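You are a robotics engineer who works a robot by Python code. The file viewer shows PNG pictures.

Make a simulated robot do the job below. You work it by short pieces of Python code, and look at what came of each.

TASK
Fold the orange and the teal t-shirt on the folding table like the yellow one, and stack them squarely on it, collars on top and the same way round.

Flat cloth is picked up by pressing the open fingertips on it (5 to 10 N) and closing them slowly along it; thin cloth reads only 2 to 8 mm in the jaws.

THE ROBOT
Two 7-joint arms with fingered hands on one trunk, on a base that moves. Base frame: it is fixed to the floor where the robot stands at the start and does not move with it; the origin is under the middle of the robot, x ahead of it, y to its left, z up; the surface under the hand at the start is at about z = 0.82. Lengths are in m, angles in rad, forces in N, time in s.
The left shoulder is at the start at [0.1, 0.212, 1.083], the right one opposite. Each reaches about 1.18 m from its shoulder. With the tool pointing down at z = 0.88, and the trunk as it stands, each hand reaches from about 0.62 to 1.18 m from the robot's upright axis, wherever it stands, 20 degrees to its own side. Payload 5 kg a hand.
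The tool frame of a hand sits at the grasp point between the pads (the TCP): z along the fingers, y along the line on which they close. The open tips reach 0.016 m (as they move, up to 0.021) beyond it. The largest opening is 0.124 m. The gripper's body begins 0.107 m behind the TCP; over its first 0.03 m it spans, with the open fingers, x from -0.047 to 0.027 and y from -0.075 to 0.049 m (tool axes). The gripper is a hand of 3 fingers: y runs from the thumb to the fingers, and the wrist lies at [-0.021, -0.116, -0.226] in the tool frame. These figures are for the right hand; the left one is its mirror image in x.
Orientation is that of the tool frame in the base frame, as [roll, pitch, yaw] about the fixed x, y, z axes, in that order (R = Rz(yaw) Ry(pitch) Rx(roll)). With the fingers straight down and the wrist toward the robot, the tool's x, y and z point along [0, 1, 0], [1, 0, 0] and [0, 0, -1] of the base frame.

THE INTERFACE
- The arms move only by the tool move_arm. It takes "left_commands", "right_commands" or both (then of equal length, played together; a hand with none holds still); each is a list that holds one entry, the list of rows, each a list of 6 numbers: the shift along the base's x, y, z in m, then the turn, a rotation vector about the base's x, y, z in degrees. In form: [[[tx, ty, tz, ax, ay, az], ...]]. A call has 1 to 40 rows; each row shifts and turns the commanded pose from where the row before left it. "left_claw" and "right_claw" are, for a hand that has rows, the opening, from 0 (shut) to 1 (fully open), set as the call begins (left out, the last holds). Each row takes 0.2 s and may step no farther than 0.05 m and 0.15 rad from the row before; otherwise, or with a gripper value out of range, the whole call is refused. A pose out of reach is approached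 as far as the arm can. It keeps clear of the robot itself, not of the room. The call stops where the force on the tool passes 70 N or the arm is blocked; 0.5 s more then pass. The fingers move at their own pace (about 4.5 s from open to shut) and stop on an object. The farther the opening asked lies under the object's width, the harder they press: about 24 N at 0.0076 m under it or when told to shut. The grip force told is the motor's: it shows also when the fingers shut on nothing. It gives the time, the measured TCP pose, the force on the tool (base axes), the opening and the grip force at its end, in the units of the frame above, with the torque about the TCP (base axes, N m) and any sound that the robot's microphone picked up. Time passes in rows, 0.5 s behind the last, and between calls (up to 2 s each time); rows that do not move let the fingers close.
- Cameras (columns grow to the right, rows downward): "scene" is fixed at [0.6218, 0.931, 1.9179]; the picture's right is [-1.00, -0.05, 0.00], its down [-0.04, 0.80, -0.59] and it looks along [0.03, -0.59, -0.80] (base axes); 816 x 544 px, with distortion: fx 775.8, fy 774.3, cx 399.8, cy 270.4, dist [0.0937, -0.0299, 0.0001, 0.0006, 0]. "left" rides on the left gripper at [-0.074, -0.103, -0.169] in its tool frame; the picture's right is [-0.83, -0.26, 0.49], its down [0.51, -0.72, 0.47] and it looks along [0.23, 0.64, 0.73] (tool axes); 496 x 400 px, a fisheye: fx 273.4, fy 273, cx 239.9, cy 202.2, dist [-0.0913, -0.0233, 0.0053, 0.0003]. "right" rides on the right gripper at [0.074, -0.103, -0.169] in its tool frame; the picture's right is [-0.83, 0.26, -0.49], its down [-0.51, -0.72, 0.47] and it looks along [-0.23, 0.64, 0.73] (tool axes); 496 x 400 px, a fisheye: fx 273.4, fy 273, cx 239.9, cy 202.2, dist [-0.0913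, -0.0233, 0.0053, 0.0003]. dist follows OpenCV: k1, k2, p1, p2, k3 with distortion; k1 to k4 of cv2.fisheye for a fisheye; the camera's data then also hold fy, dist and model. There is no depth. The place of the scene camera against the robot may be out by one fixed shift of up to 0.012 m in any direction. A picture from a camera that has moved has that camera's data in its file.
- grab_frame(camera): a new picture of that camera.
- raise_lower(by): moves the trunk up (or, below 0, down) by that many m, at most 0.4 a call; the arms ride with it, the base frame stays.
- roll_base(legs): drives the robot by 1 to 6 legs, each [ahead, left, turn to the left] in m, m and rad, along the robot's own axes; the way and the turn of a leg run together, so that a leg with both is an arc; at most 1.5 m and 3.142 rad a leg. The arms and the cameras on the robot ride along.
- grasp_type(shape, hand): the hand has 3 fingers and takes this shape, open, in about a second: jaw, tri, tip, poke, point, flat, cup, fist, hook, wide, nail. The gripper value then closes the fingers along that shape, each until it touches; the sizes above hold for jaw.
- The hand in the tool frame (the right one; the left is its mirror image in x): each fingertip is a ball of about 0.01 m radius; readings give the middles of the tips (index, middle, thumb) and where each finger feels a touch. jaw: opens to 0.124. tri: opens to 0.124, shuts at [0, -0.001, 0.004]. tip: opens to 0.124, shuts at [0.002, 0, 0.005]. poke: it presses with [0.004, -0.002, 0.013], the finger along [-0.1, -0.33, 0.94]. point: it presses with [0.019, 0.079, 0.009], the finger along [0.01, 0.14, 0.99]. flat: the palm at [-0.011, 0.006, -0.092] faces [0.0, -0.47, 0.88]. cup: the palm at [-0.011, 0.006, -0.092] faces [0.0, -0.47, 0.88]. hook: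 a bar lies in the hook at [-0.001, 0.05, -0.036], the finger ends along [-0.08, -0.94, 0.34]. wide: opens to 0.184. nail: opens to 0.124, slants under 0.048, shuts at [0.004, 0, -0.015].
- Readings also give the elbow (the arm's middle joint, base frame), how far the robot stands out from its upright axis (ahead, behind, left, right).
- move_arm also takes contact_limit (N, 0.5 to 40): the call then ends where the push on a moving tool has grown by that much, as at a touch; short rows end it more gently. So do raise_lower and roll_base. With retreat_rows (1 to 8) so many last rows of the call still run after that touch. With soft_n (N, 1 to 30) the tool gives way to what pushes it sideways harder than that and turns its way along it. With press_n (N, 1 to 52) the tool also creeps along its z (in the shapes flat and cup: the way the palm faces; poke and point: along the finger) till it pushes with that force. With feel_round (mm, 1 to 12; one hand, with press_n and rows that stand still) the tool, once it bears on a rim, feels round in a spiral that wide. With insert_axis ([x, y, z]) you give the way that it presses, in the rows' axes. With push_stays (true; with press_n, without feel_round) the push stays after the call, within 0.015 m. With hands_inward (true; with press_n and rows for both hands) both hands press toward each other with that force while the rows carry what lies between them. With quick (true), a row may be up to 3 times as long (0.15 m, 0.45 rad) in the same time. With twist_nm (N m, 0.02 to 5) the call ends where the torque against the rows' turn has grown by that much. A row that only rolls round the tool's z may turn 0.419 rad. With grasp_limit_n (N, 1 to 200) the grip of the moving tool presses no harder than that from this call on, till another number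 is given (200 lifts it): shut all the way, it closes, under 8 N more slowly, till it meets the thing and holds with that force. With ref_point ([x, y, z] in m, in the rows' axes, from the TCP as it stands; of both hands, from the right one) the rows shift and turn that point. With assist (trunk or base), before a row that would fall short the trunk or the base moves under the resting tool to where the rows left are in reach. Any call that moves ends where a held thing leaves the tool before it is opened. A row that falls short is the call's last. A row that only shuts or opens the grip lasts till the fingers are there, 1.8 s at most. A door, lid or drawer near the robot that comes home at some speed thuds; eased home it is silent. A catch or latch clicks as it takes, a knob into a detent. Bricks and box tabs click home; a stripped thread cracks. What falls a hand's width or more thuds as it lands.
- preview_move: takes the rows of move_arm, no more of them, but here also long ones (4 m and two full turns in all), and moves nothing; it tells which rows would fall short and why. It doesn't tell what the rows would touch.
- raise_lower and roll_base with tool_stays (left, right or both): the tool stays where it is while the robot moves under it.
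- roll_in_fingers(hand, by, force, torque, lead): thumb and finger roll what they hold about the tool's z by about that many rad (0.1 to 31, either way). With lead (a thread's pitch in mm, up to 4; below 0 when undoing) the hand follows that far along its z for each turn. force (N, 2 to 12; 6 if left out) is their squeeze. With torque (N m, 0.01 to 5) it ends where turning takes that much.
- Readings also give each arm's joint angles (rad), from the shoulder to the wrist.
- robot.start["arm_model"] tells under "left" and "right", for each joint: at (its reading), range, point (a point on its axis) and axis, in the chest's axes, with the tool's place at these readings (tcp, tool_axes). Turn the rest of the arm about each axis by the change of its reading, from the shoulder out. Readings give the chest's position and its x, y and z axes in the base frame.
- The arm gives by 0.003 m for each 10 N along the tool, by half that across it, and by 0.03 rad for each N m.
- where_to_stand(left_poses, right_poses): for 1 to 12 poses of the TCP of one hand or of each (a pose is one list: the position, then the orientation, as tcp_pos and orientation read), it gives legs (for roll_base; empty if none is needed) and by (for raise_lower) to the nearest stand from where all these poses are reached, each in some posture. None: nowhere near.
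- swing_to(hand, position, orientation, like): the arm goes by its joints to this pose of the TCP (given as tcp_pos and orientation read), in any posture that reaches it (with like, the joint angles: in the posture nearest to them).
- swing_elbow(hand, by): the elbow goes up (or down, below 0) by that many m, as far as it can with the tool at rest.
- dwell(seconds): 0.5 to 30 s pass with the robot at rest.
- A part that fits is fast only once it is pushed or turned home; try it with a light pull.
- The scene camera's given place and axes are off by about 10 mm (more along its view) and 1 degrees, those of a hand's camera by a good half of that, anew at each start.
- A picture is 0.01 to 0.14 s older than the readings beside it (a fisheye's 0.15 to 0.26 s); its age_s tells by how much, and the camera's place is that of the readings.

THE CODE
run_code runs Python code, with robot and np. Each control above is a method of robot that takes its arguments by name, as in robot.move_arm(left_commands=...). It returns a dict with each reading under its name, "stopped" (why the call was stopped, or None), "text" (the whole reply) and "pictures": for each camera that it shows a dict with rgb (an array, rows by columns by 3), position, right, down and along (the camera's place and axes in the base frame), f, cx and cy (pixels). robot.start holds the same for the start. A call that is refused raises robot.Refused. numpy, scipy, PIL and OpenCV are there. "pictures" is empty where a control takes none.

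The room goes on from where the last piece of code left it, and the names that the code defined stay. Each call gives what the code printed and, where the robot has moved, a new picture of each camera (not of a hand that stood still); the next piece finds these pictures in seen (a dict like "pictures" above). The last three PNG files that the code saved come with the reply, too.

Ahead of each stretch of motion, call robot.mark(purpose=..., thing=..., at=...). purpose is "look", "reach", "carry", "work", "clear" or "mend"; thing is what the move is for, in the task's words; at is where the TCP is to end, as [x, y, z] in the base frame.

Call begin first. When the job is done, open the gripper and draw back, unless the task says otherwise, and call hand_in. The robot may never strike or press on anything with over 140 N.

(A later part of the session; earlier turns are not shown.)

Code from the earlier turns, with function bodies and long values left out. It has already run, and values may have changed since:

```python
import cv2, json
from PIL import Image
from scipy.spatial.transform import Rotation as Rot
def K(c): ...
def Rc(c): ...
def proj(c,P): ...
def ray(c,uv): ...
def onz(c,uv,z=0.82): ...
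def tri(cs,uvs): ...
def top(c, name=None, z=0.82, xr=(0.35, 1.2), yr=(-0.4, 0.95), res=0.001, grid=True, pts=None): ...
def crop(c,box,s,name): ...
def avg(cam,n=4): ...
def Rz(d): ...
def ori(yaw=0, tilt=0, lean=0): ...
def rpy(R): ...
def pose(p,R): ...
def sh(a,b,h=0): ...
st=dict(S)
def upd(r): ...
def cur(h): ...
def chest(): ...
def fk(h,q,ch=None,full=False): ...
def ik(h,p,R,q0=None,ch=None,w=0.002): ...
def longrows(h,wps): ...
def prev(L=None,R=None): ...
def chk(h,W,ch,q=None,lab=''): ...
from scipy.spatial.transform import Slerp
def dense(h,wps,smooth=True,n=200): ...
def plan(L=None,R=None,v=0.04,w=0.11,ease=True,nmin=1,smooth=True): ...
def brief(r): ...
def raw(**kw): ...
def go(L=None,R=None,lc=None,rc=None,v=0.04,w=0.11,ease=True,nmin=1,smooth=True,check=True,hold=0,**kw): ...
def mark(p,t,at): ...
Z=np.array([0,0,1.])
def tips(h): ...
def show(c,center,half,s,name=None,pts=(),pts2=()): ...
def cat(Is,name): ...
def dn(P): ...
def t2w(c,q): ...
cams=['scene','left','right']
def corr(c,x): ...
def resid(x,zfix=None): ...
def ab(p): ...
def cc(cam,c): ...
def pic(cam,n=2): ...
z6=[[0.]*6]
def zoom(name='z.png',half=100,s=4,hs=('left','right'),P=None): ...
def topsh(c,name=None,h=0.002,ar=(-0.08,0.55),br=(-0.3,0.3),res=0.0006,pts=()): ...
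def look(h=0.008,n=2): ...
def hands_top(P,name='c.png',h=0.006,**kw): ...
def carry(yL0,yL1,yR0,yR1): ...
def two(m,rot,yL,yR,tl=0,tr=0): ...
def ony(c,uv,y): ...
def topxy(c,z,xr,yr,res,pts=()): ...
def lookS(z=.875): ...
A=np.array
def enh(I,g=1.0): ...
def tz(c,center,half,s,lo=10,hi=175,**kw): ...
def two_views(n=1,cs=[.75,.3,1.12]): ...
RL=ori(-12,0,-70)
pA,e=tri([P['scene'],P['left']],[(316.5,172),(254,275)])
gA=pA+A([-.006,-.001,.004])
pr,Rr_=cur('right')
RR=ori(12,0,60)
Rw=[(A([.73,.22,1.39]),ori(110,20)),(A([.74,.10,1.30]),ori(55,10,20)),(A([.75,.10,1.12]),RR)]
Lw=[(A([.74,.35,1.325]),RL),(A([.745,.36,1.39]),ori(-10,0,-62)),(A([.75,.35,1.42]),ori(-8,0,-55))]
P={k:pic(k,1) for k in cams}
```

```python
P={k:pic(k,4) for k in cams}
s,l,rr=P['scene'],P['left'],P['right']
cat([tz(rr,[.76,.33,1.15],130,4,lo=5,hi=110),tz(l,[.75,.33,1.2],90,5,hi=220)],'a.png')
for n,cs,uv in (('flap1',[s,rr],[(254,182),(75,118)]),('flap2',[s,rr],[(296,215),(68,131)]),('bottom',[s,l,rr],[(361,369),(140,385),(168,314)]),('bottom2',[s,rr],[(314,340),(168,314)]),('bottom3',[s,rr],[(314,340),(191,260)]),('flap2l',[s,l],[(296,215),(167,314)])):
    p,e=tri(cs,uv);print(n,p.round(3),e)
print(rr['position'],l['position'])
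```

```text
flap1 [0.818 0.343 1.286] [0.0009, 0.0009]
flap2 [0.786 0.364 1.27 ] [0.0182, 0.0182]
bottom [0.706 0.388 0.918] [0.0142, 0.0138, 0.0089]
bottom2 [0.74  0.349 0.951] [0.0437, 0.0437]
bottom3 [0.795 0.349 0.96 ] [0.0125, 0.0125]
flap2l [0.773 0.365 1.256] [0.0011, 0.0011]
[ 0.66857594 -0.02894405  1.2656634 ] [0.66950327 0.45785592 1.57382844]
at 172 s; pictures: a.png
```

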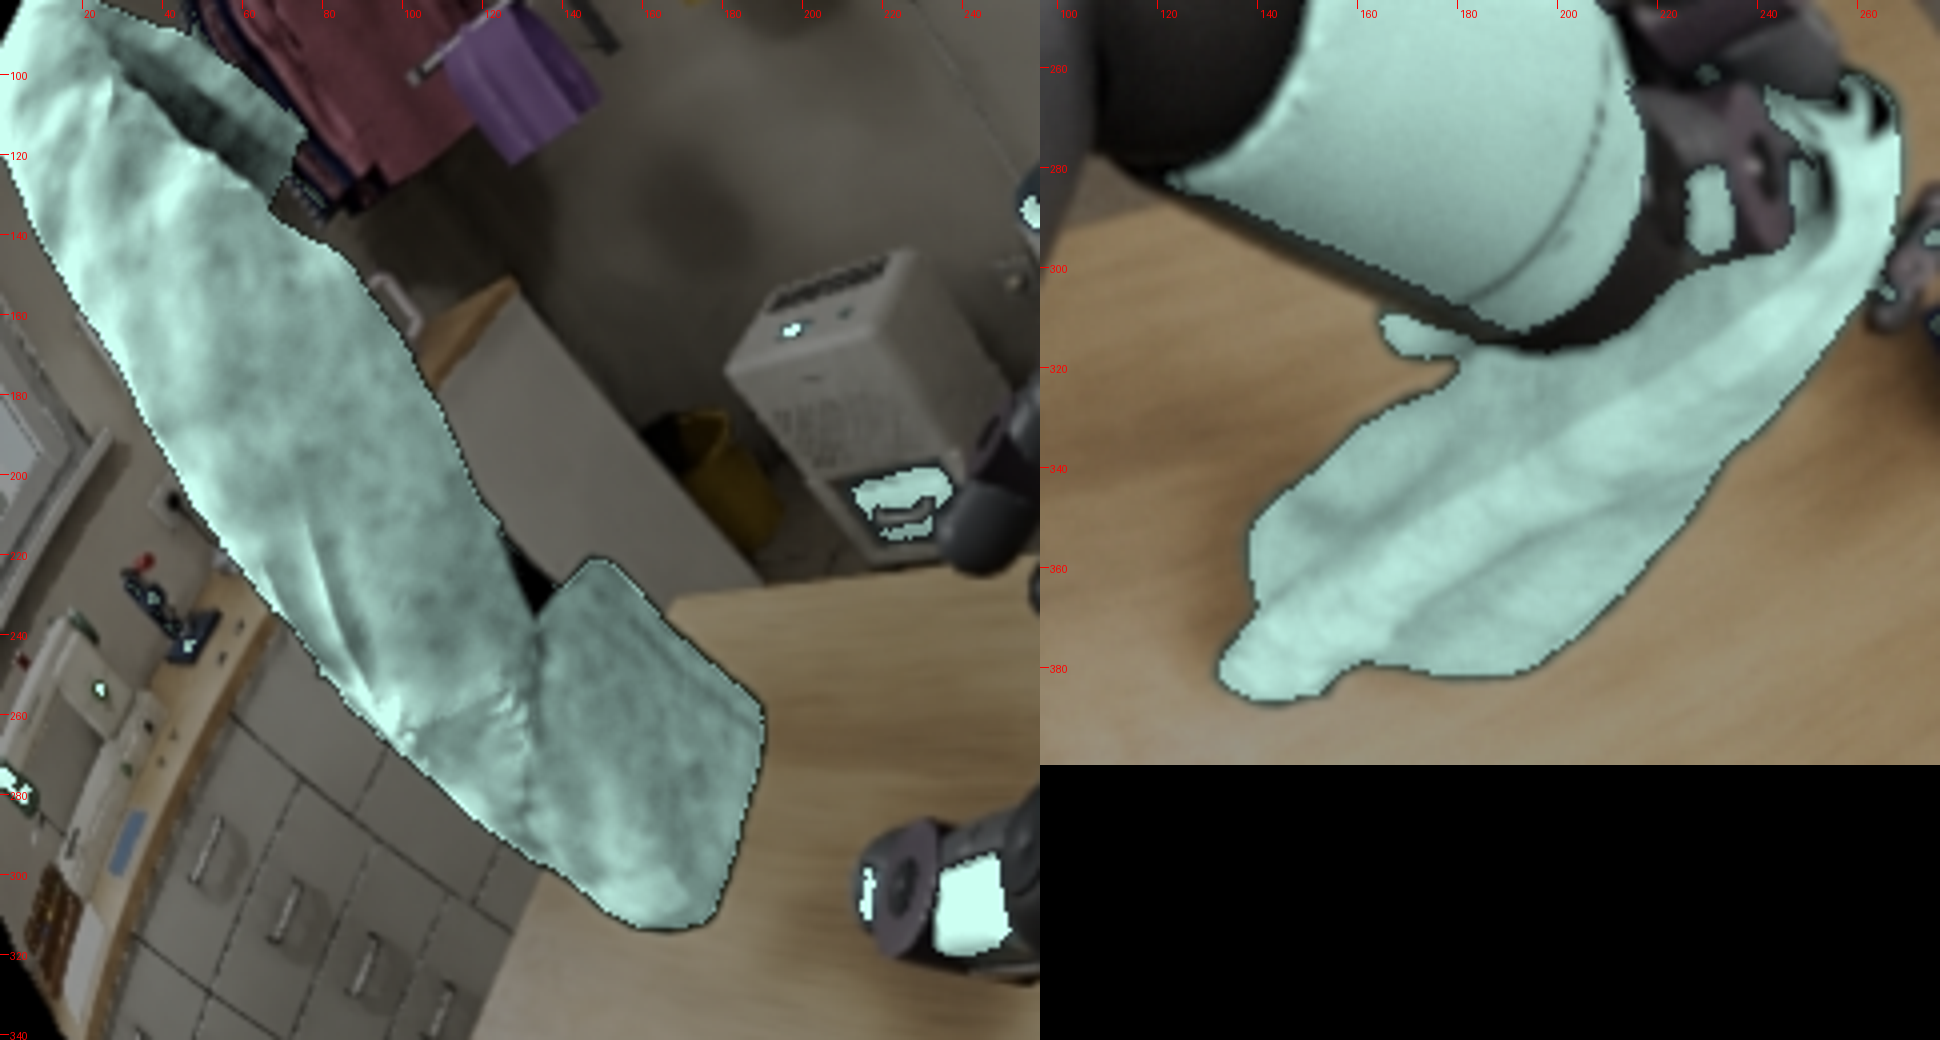

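```python
mark('work','teal t-shirt',[.75,.33,1.42])
Lw=[(A([.75,.33,1.42]),ori(-95,25,-10))]
Rw=[(A([.76,.13,1.21]),ori(35,20,45))]
r=go(L=Lw,R=Rw,hold=6,w=.1)
P={k:pic(k,1) for k in cams}
show(P['scene'],[.75,.33,1.12],170,3,'a.png')
cat([Image.fromarray(P[k]['rgb']).resize((992,800),Image.BICUBIC) for k in('left','right')],'b.png')
tz(P['right'],[.75,.33,1.2],140,4,lo=5,hi=140).save('c.png')
```

```text
rows 24
t 176.4 stopped None
  left [0.7502, 0.3301, 1.4202] F [-0.3, -0.2, -0.8] w 0.0 gf 24.2 q [2.082, 0.681, -0.901, 0.803, 2.335, -2.012, -0.955] el [0.4461, 0.4909, 1.346]
  right [0.7597, 0.1292, 1.2102] F [1.0, 1.0, -0.7] w 0.0541 gf 0.0 q [1.99, 0.625, -1.539, 1.649, 2.11, -0.431, 0.22] el [0.47, -0.4631, 1.2891]
   | left_mean force: [-0.37, -0.15, -0.85]
   | right_mean force: [0.91, 0.96, -0.7]
   | left joints allow a turn about the tool's z of: [0.0, -3.491]
   | right joints allow a turn about the tool's z of: [3.142, -2.793]
at 177 s; pictures: scene, right, left, a.png, b.png, c.png
```

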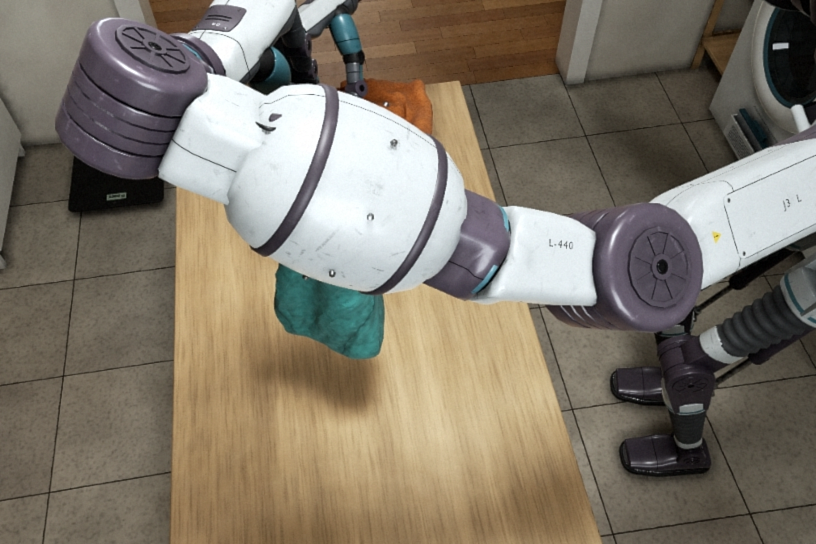

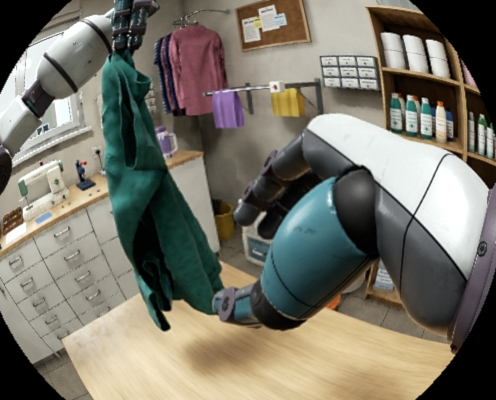

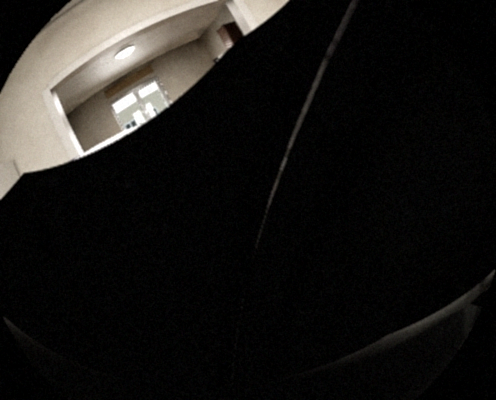

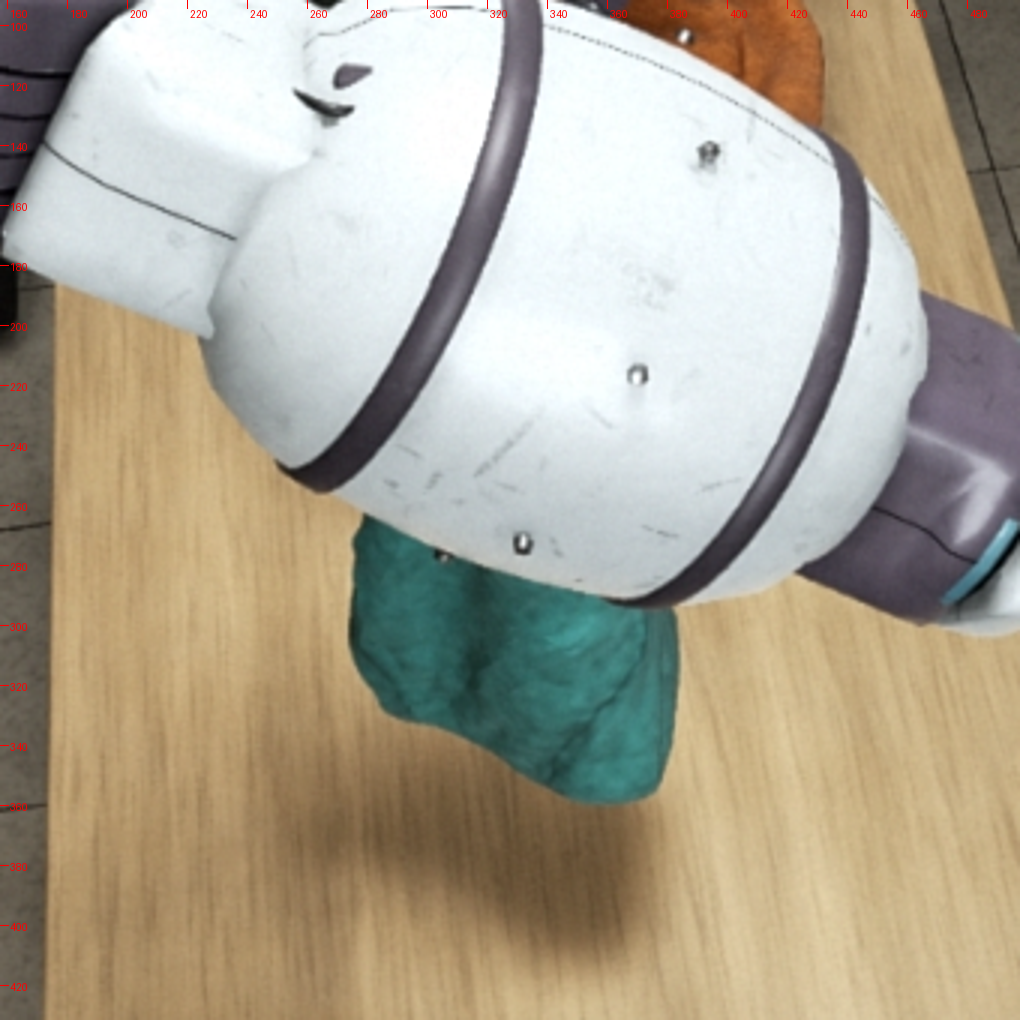

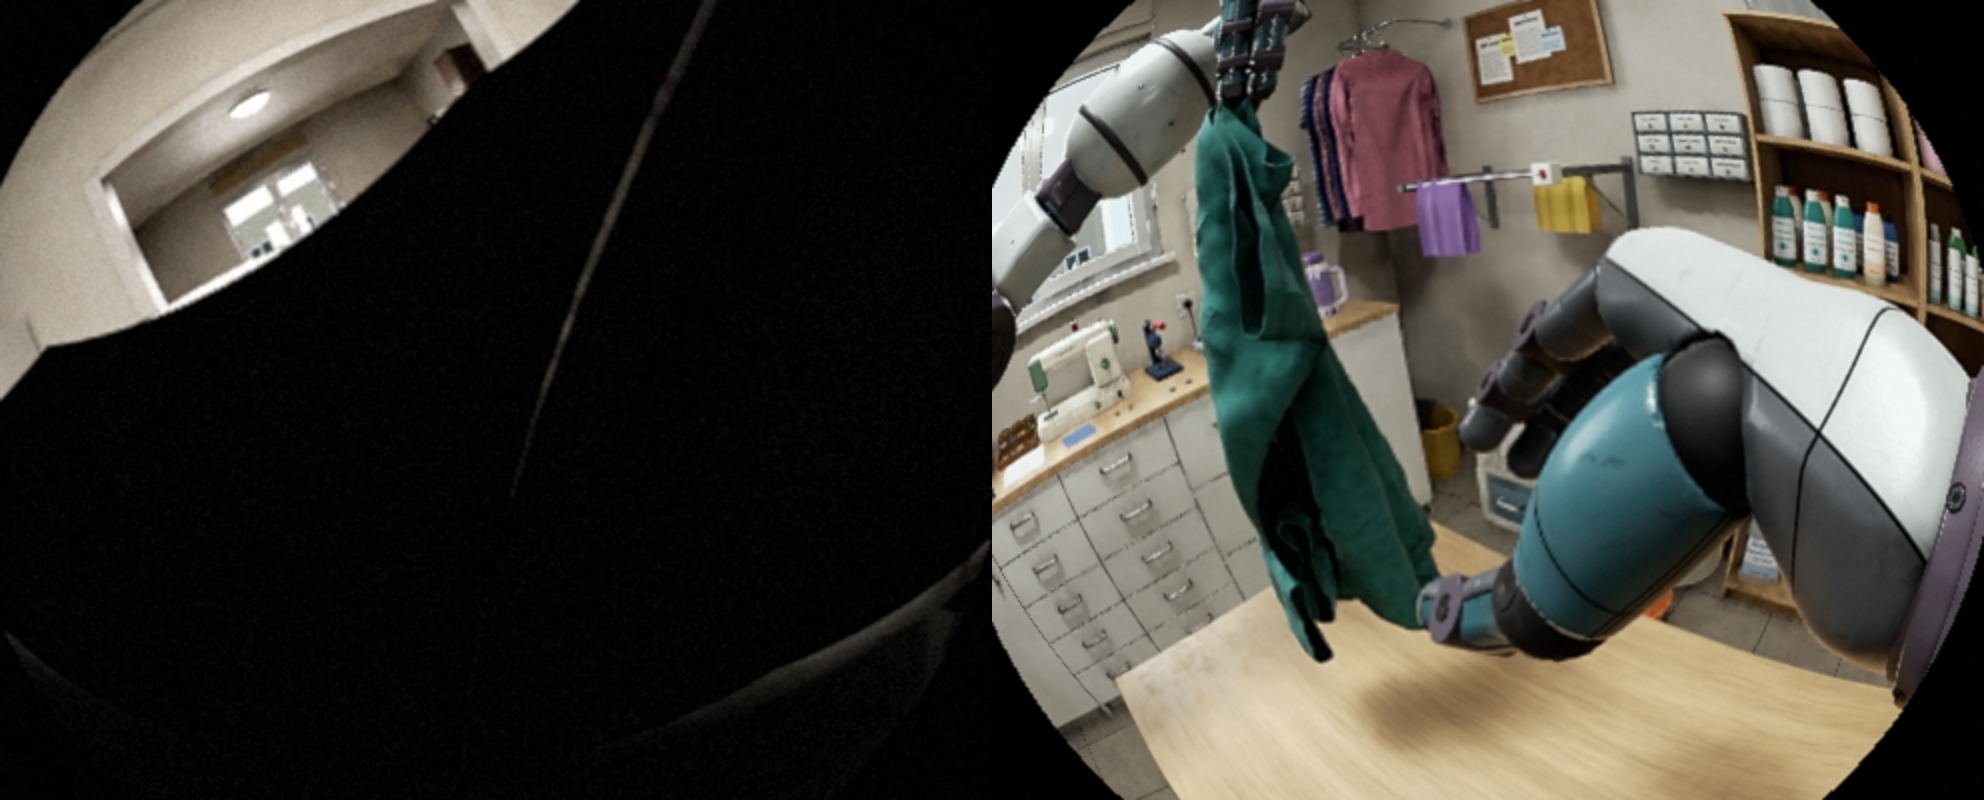

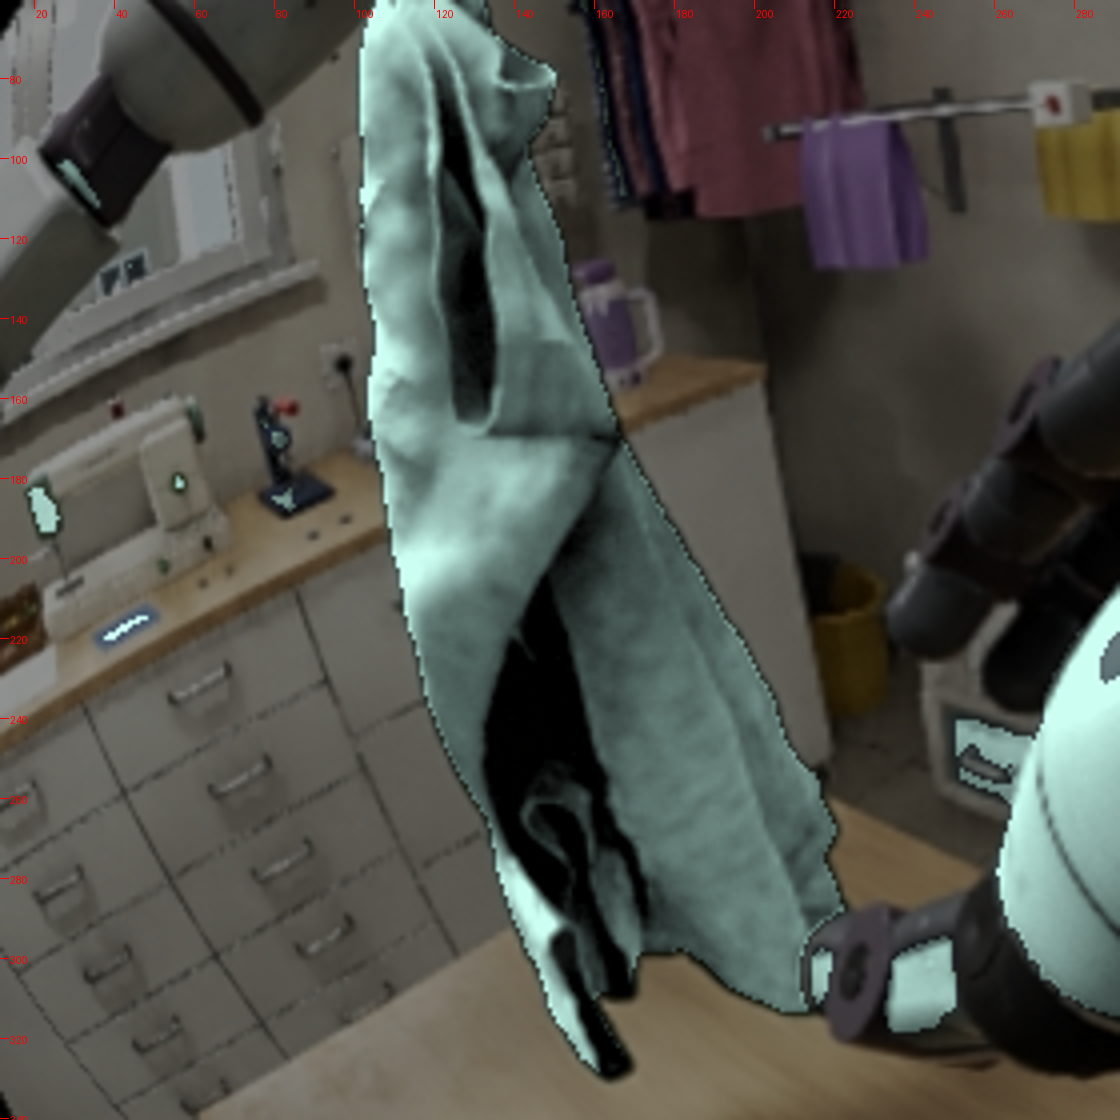

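```python
rr=P['right'];print(rr['position'],proj(rr,[[.747,.262,1.286],[.766,.308,1.256],cur('left')[0]]))
for y in (.26,.28,.30,.32): print(ony(rr,(130,168),y).round(3),ony(rr,(166,171),y).round(3))
V1=rr
```

```text
[ 0.66858867 -0.01582957  1.33305842] [[150.39995476 146.37830522]
 [158.35966035 161.6531975 ]
 [123.48527908  48.29817433]]
[0.719 0.26  1.271] [0.758 0.26  1.255]
[0.723 0.28  1.267] [0.764 0.28  1.249]
[0.726 0.3   1.262] [0.771 0.3   1.243]
[0.73  0.32  1.258] [0.777 0.32  1.237]
at 177 s; pictures: none, as the robot has not moved
```

```python
RR=ori(-12,0,68);gB=A([.723,.275,1.272])
mark('reach','teal t-shirt',gB)
r=go(R=[(gB-.06*RR[:,2],RR)],rc=.36,w=.1)
V2=pic('right',3)
cat([tz(V1,gB+[0,0,.03],80,5,lo=5,hi=140),tz(V2,gB+[0,0,.03],100,5,lo=5,hi=160,pts2=[gB])],'a.png')
```

```text
rows 12
t 181.1 stopped None
  left [0.7499, 0.3304, 1.42] F [-0.6, -0.2, -0.5] w 0.0 gf 23.5 q [2.082, 0.681, -0.901, 0.803, 2.335, -2.012, -0.955] el [0.446, 0.491, 1.345]
  right [0.7116, 0.2213, 1.2949] F [1.1, -0.7, -1.3] w 0.0442 gf 0.1 q [1.625, 0.356, -1.005, 2.009, 0.539, -1.154, 2.115] el [0.4979, -0.3501, 1.1421]
   | right joints allow a turn about the tool's z of: [1.571, -6.283]
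at 181 s; pictures: scene, right, a.png
```

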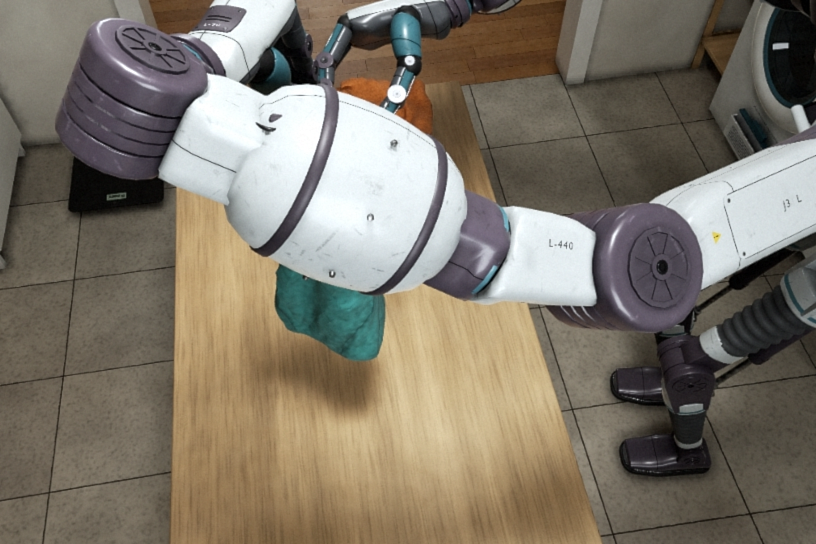

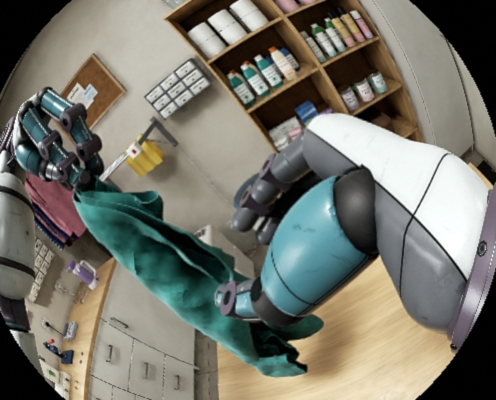

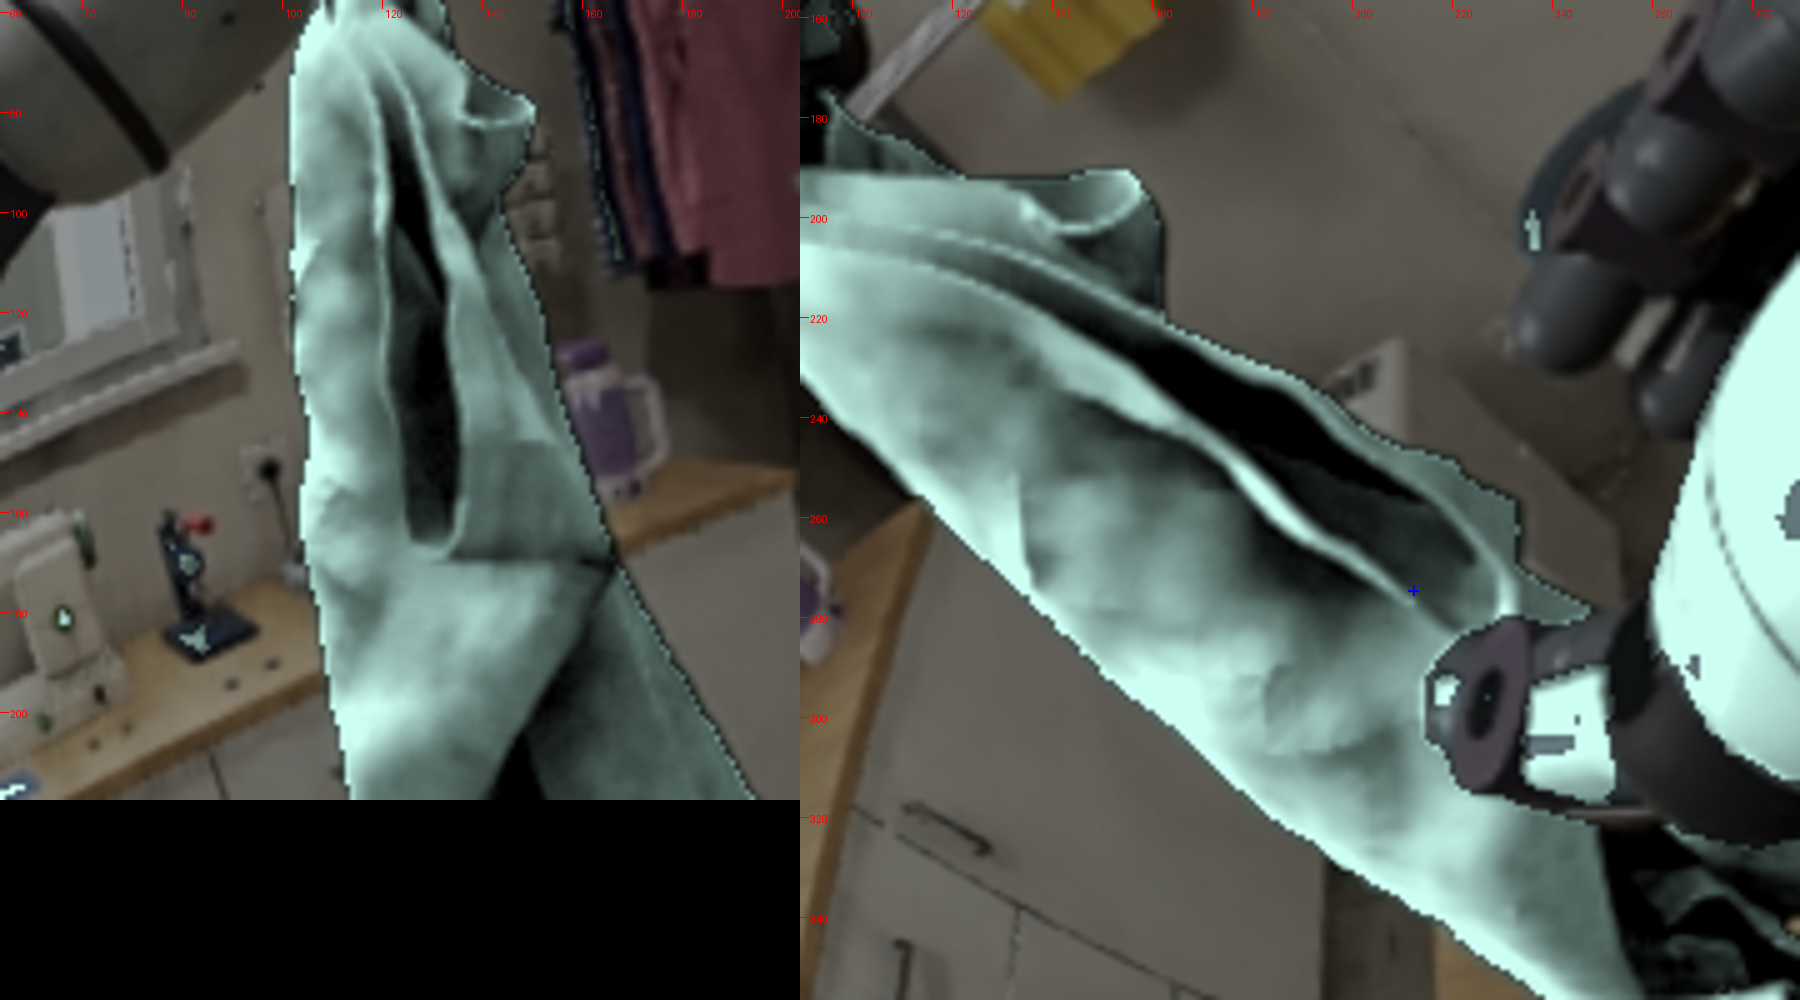

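```python
for n,uv in (('corner',[(130,168),(229,286)]),('seam end',[(166,171),(247,279)]),('loop',[(150,79),(156,192)]),('right ply mid',[(133,120),(185,233)]),('left ply mid',[(120,130),(183,258)])):
    p,e=tri([V1,V2],uv);print(n,p.round(3),e)
print(V2['position'],cur('right')[0],tips('right'))
```

```text
corner [0.714 0.259 1.268] [0.0057, 0.0057]
seam end [0.745 0.258 1.247] [0.0147, 0.0147]
loop [0.764 0.281 1.359] [0.0026, 0.0026]
right ply mid [0.736 0.269 1.319] [0.0005, 0.0005]
left ply mid [0.719 0.276 1.311] [0.0019, 0.0019]
[0.5808755  0.11649081 1.42329112] [0.7116 0.2213 1.2949] [[0.74302365 0.22208887 1.30068378]
 [0.74278819 0.21397915 1.27900183]
 [0.68012578 0.23197589 1.29293811]]
at 181 s; pictures: none, as the robot has not moved
```

```python
gB=A([.720,.265,1.277])
mark('reach','teal t-shirt',gB)
r=go(R=[(gB,RR)],v=.02)
r=raw(right_commands=[z6*8],right_claw=0)
print(st['right_fingertips'])
if st['right_grip_force']>15:
    mark('work','teal t-shirt',[.75,.20,1.37])
    r=go(L=[(A([.75,.335,1.40]),ori(-55,15,-25)),(A([.75,.335,1.38]),ori(-20,10,-45))],R=[(A([.73,.225,1.32]),ori(-5,0,62)),(A([.75,.20,1.37]),ori(10,5,52))],hold=3)
P={k:pic(k,1) for k in cams}
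cat([Image.fromarray(P[k]['rgb']).resize((992,800),Image.BICUBIC) for k in('left','right')],'b.png')
```

```text
rows 5
t 182.7 stopped None
  left [0.7501, 0.3301, 1.4202] F [-0.6, 0.0, -1.0] w 0.0 gf 23.5 q [2.084, 0.679, -0.901, 0.803, 2.335, -2.012, -0.955] el [0.446, 0.491, 1.345]
  right [0.7195, 0.2646, 1.2771] F [0.9, -1.0, -1.4] w 0.0442 gf 0.0 q [1.623, 0.272, -1.045, 1.939, 0.473, -1.154, 2.129] el [0.507, -0.311, 1.135]
   | right joints allow a turn about the tool's z of: [1.571, -6.283]
t 186.5 stopped None
  left [0.7501, 0.3301, 1.4202] F [-0.5, -0.2, -0.8] w 0.0 gf 24.6 q [2.084, 0.681, -0.901, 0.803, 2.335, -2.012, -0.955] el [0.446, 0.491, 1.345]
  right [0.7195, 0.2643, 1.2772] F [1.0, -0.9, -1.3] w 0.0 gf 24.0 q [1.621, 0.274, -1.045, 1.941, 0.473, -1.154, 2.129] el [0.507, -0.311, 1.135]
   | left_mean force: [-0.55, -0.12, -0.76]
   | right_mean force: [0.9, -0.86, -1.3]
   | right joints allow a turn about the tool's z of: [1.571, -6.283]
[[0.0137, 0.0045, 0.0049], [-0.0159, 0.0054, 0.0066], [-0.0008, -0.0083, 0.0041]]
rows 17
t 190.6 stopped None
  left [0.7495, 0.3357, 1.3802] F [-0.8, -0.1, -0.7] w 0.0 gf 24.3 q [1.95, 1.119, -1.035, 1.447, 2.182, -1.204, 0.213] el [0.2981, 0.629, 1.2921]
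  right [0.7505, 0.1995, 1.37] F [1.1, 0.3, -1.1] w 0.0 gf 24.2 q [1.883, 0.384, -1.002, 1.698, 1.196, -1.045, 1.395] el [0.5158, -0.3629, 1.257]
   | left_mean force: [-0.81, -0.15, -0.83]
   | right_mean force: [1.04, 0.4, -1.13]
   | left joints allow a turn about the tool's z of: [1.571, -2.443]
   | right joints allow a turn about the tool's z of: [2.269, -3.491]
at 192 s; pictures: scene, right, left, b.png
```

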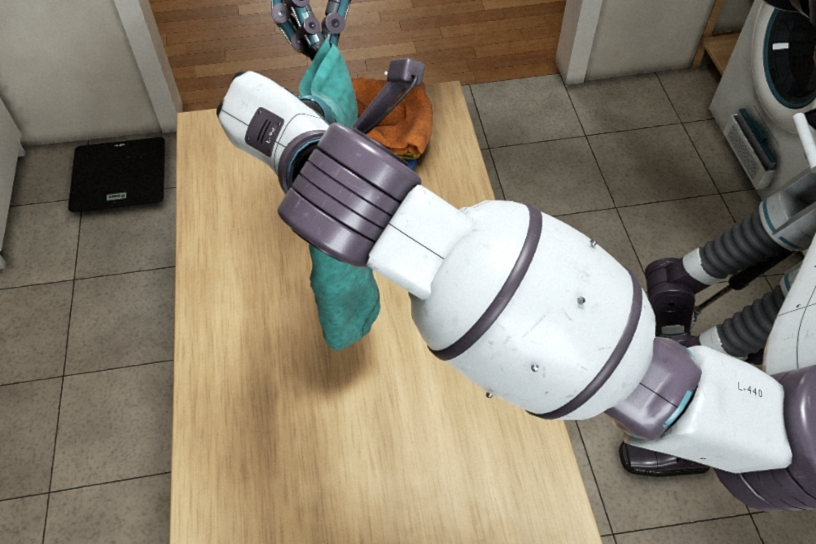

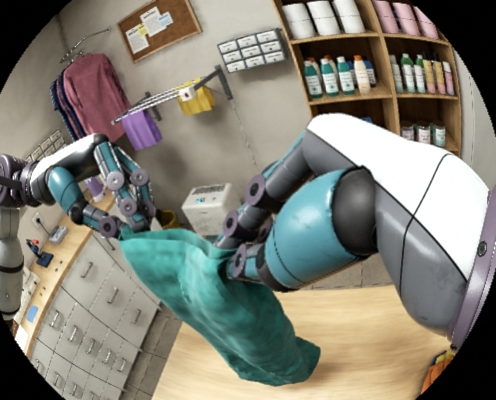

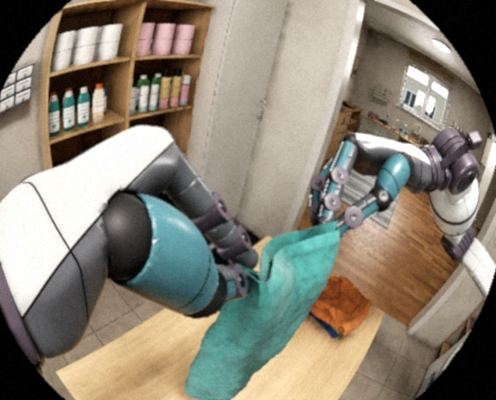

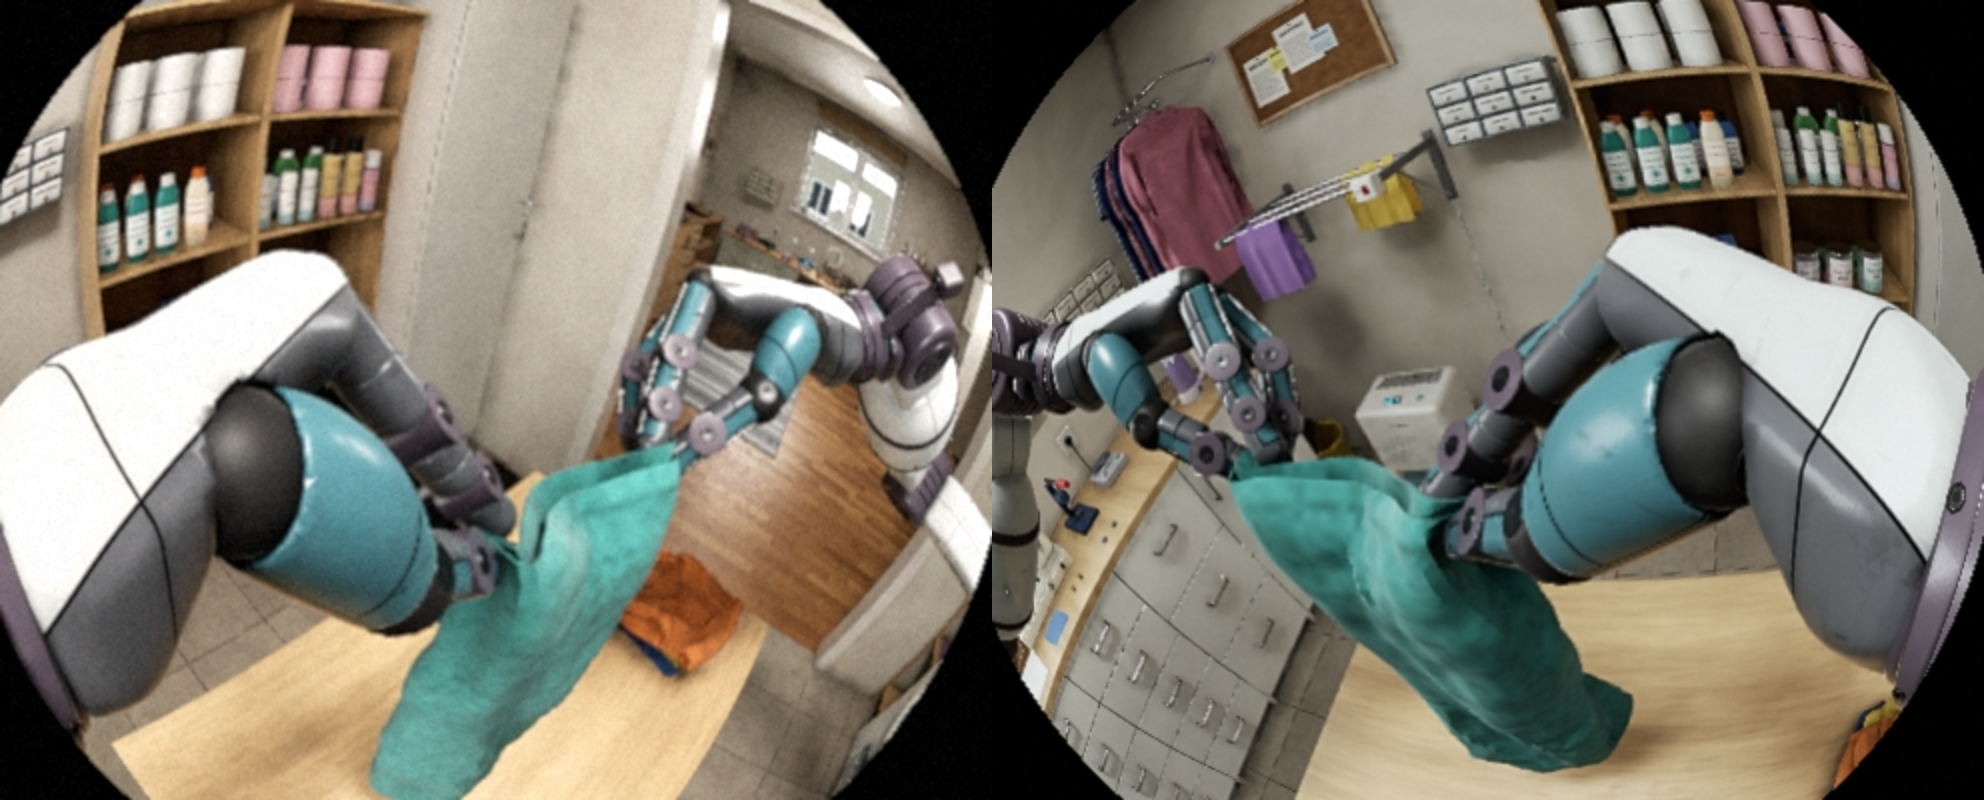

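```python
mark('work','teal t-shirt',[.74,.42,1.38])
r=go(L=[(A([.74,.42,1.38]),ori(-10,10,-45))],R=[(A([.76,.115,1.38]),ori(10,10,45))],v=.012,contact_limit=4)
print(np.linalg.norm(cur('left')[0]-cur('right')[0]))
P={k:pic(k,1) for k in cams}
cat([Image.fromarray(P[k]['rgb']).resize((992,800),Image.BICUBIC) for k in('left','right')],'b.png')
```

```text
rows 10
t 194.3 stopped stopped in row 6 (left hand): the force on the tool changed by as much as was asked; the commanded pose now lies on the row's line, as far along as the tool got
  left [0.7464, 0.37, 1.3799] F [-0.6, -3.3, -1.0] w 0.0 gf 24.6 q [1.932, 1.175, -1.016, 1.464, 2.154, -1.176, 0.248] el [0.274, 0.6409, 1.2901]
  right [0.7546, 0.1659, 1.3728] F [1.1, 3.9, -0.9] w 0.0 gf 24.3 q [1.887, 0.435, -0.988, 1.723, 1.208, -1.066, 1.33] el [0.508, -0.3859, 1.2603]
   | left joints allow a turn about the tool's z of: [1.571, -2.443]
   | right joints allow a turn about the tool's z of: [2.269, -3.491]
   | stopped in row 6 (left hand): the force on the tool changed by as much as was asked; the commanded pose now lies on the row's line, as far along as the tool got
0.2043880133471628
at 196 s; pictures: scene, right, left, b.png
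```

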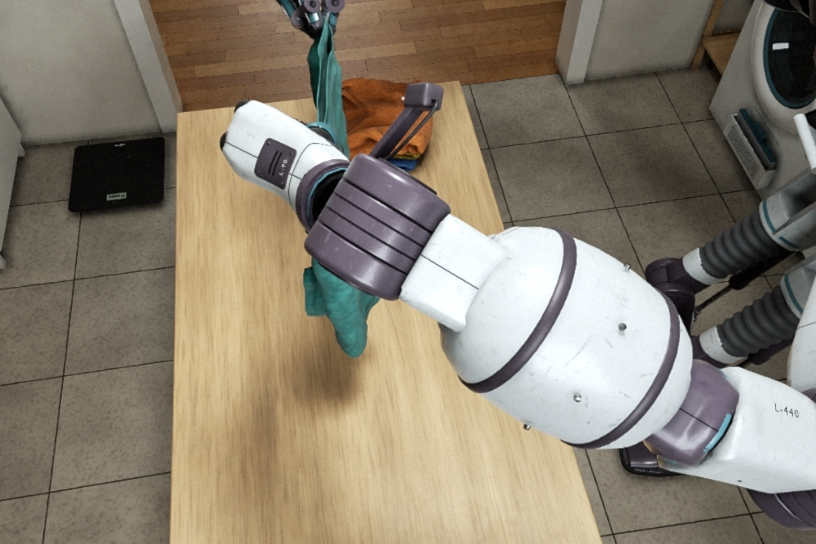

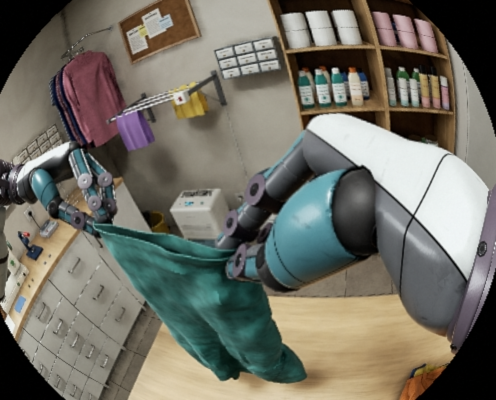

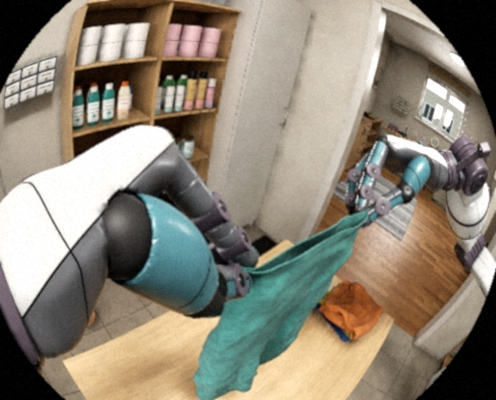

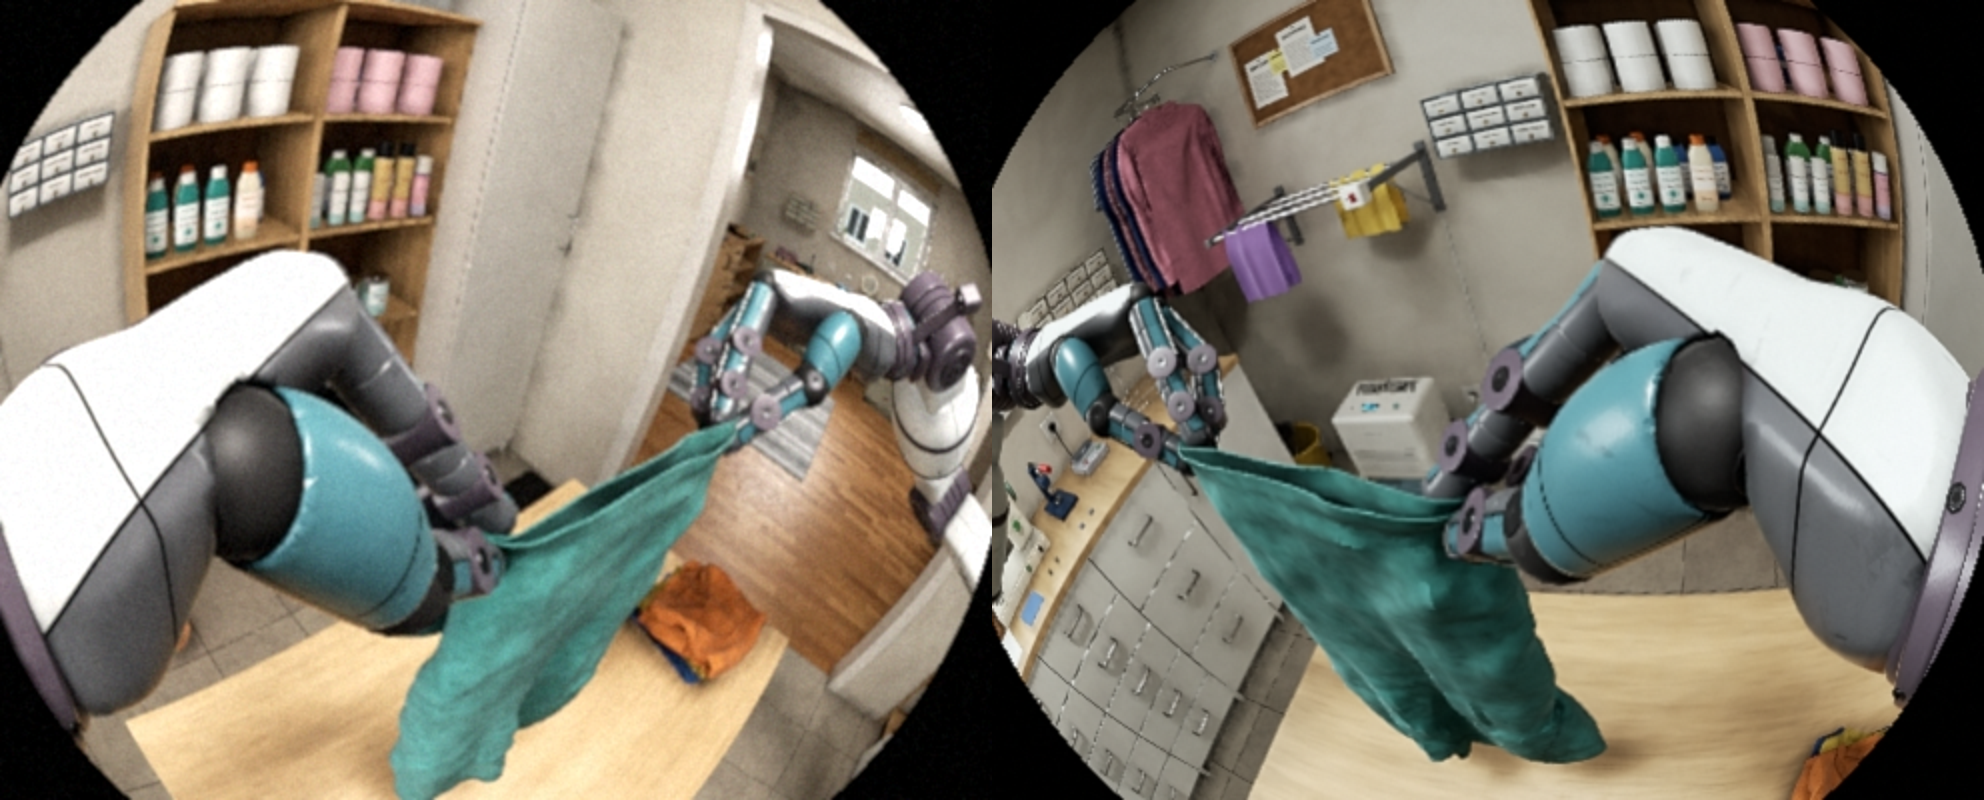

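```python
P={k:pic(k,2) for k in cams}
m=(cur('left')[0]+cur('right')[0])/2
def virt(c,target,f=700,W=700,H=900,up=Z):
    al=np.array(target)-c['position'];al/=np.linalg.norm(al);ri=np.cross(al,up);ri/=np.linalg.norm(ri);dn_=np.cross(al,ri)
    U,V=np.meshgrid(np.arange(W)-W/2,np.arange(H)-H/2)
    D=al+U.reshape(-1,1)/f*ri+V.reshape(-1,1)/f*dn_
    uv=proj(c,c['position']+D).astype(np.float32)
    o=cv2.remap(c['rgb'],uv[:,0].reshape(H,W),uv[:,1].reshape(H,W),cv2.INTER_CUBIC)
    return dict(position=c['position'],right=ri,down=dn_,along=al,f=f,fy=f,cx=W/2,cy=H/2,dist=np.zeros(5),model='radial',rgb=o)
def br(v,g=.65): return Image.fromarray((255*(v['rgb']/255.)**g).astype(np.uint8))
cat([br(virt(P[k],m-[0,0,.16],f=800,W=850,H=1000)) for k in ('left','right')],'a.png')
show(P['scene'],m-[0,0,.15],190,3,'b.png')
```

```text
at 196 s; pictures: a.png, b.png
```

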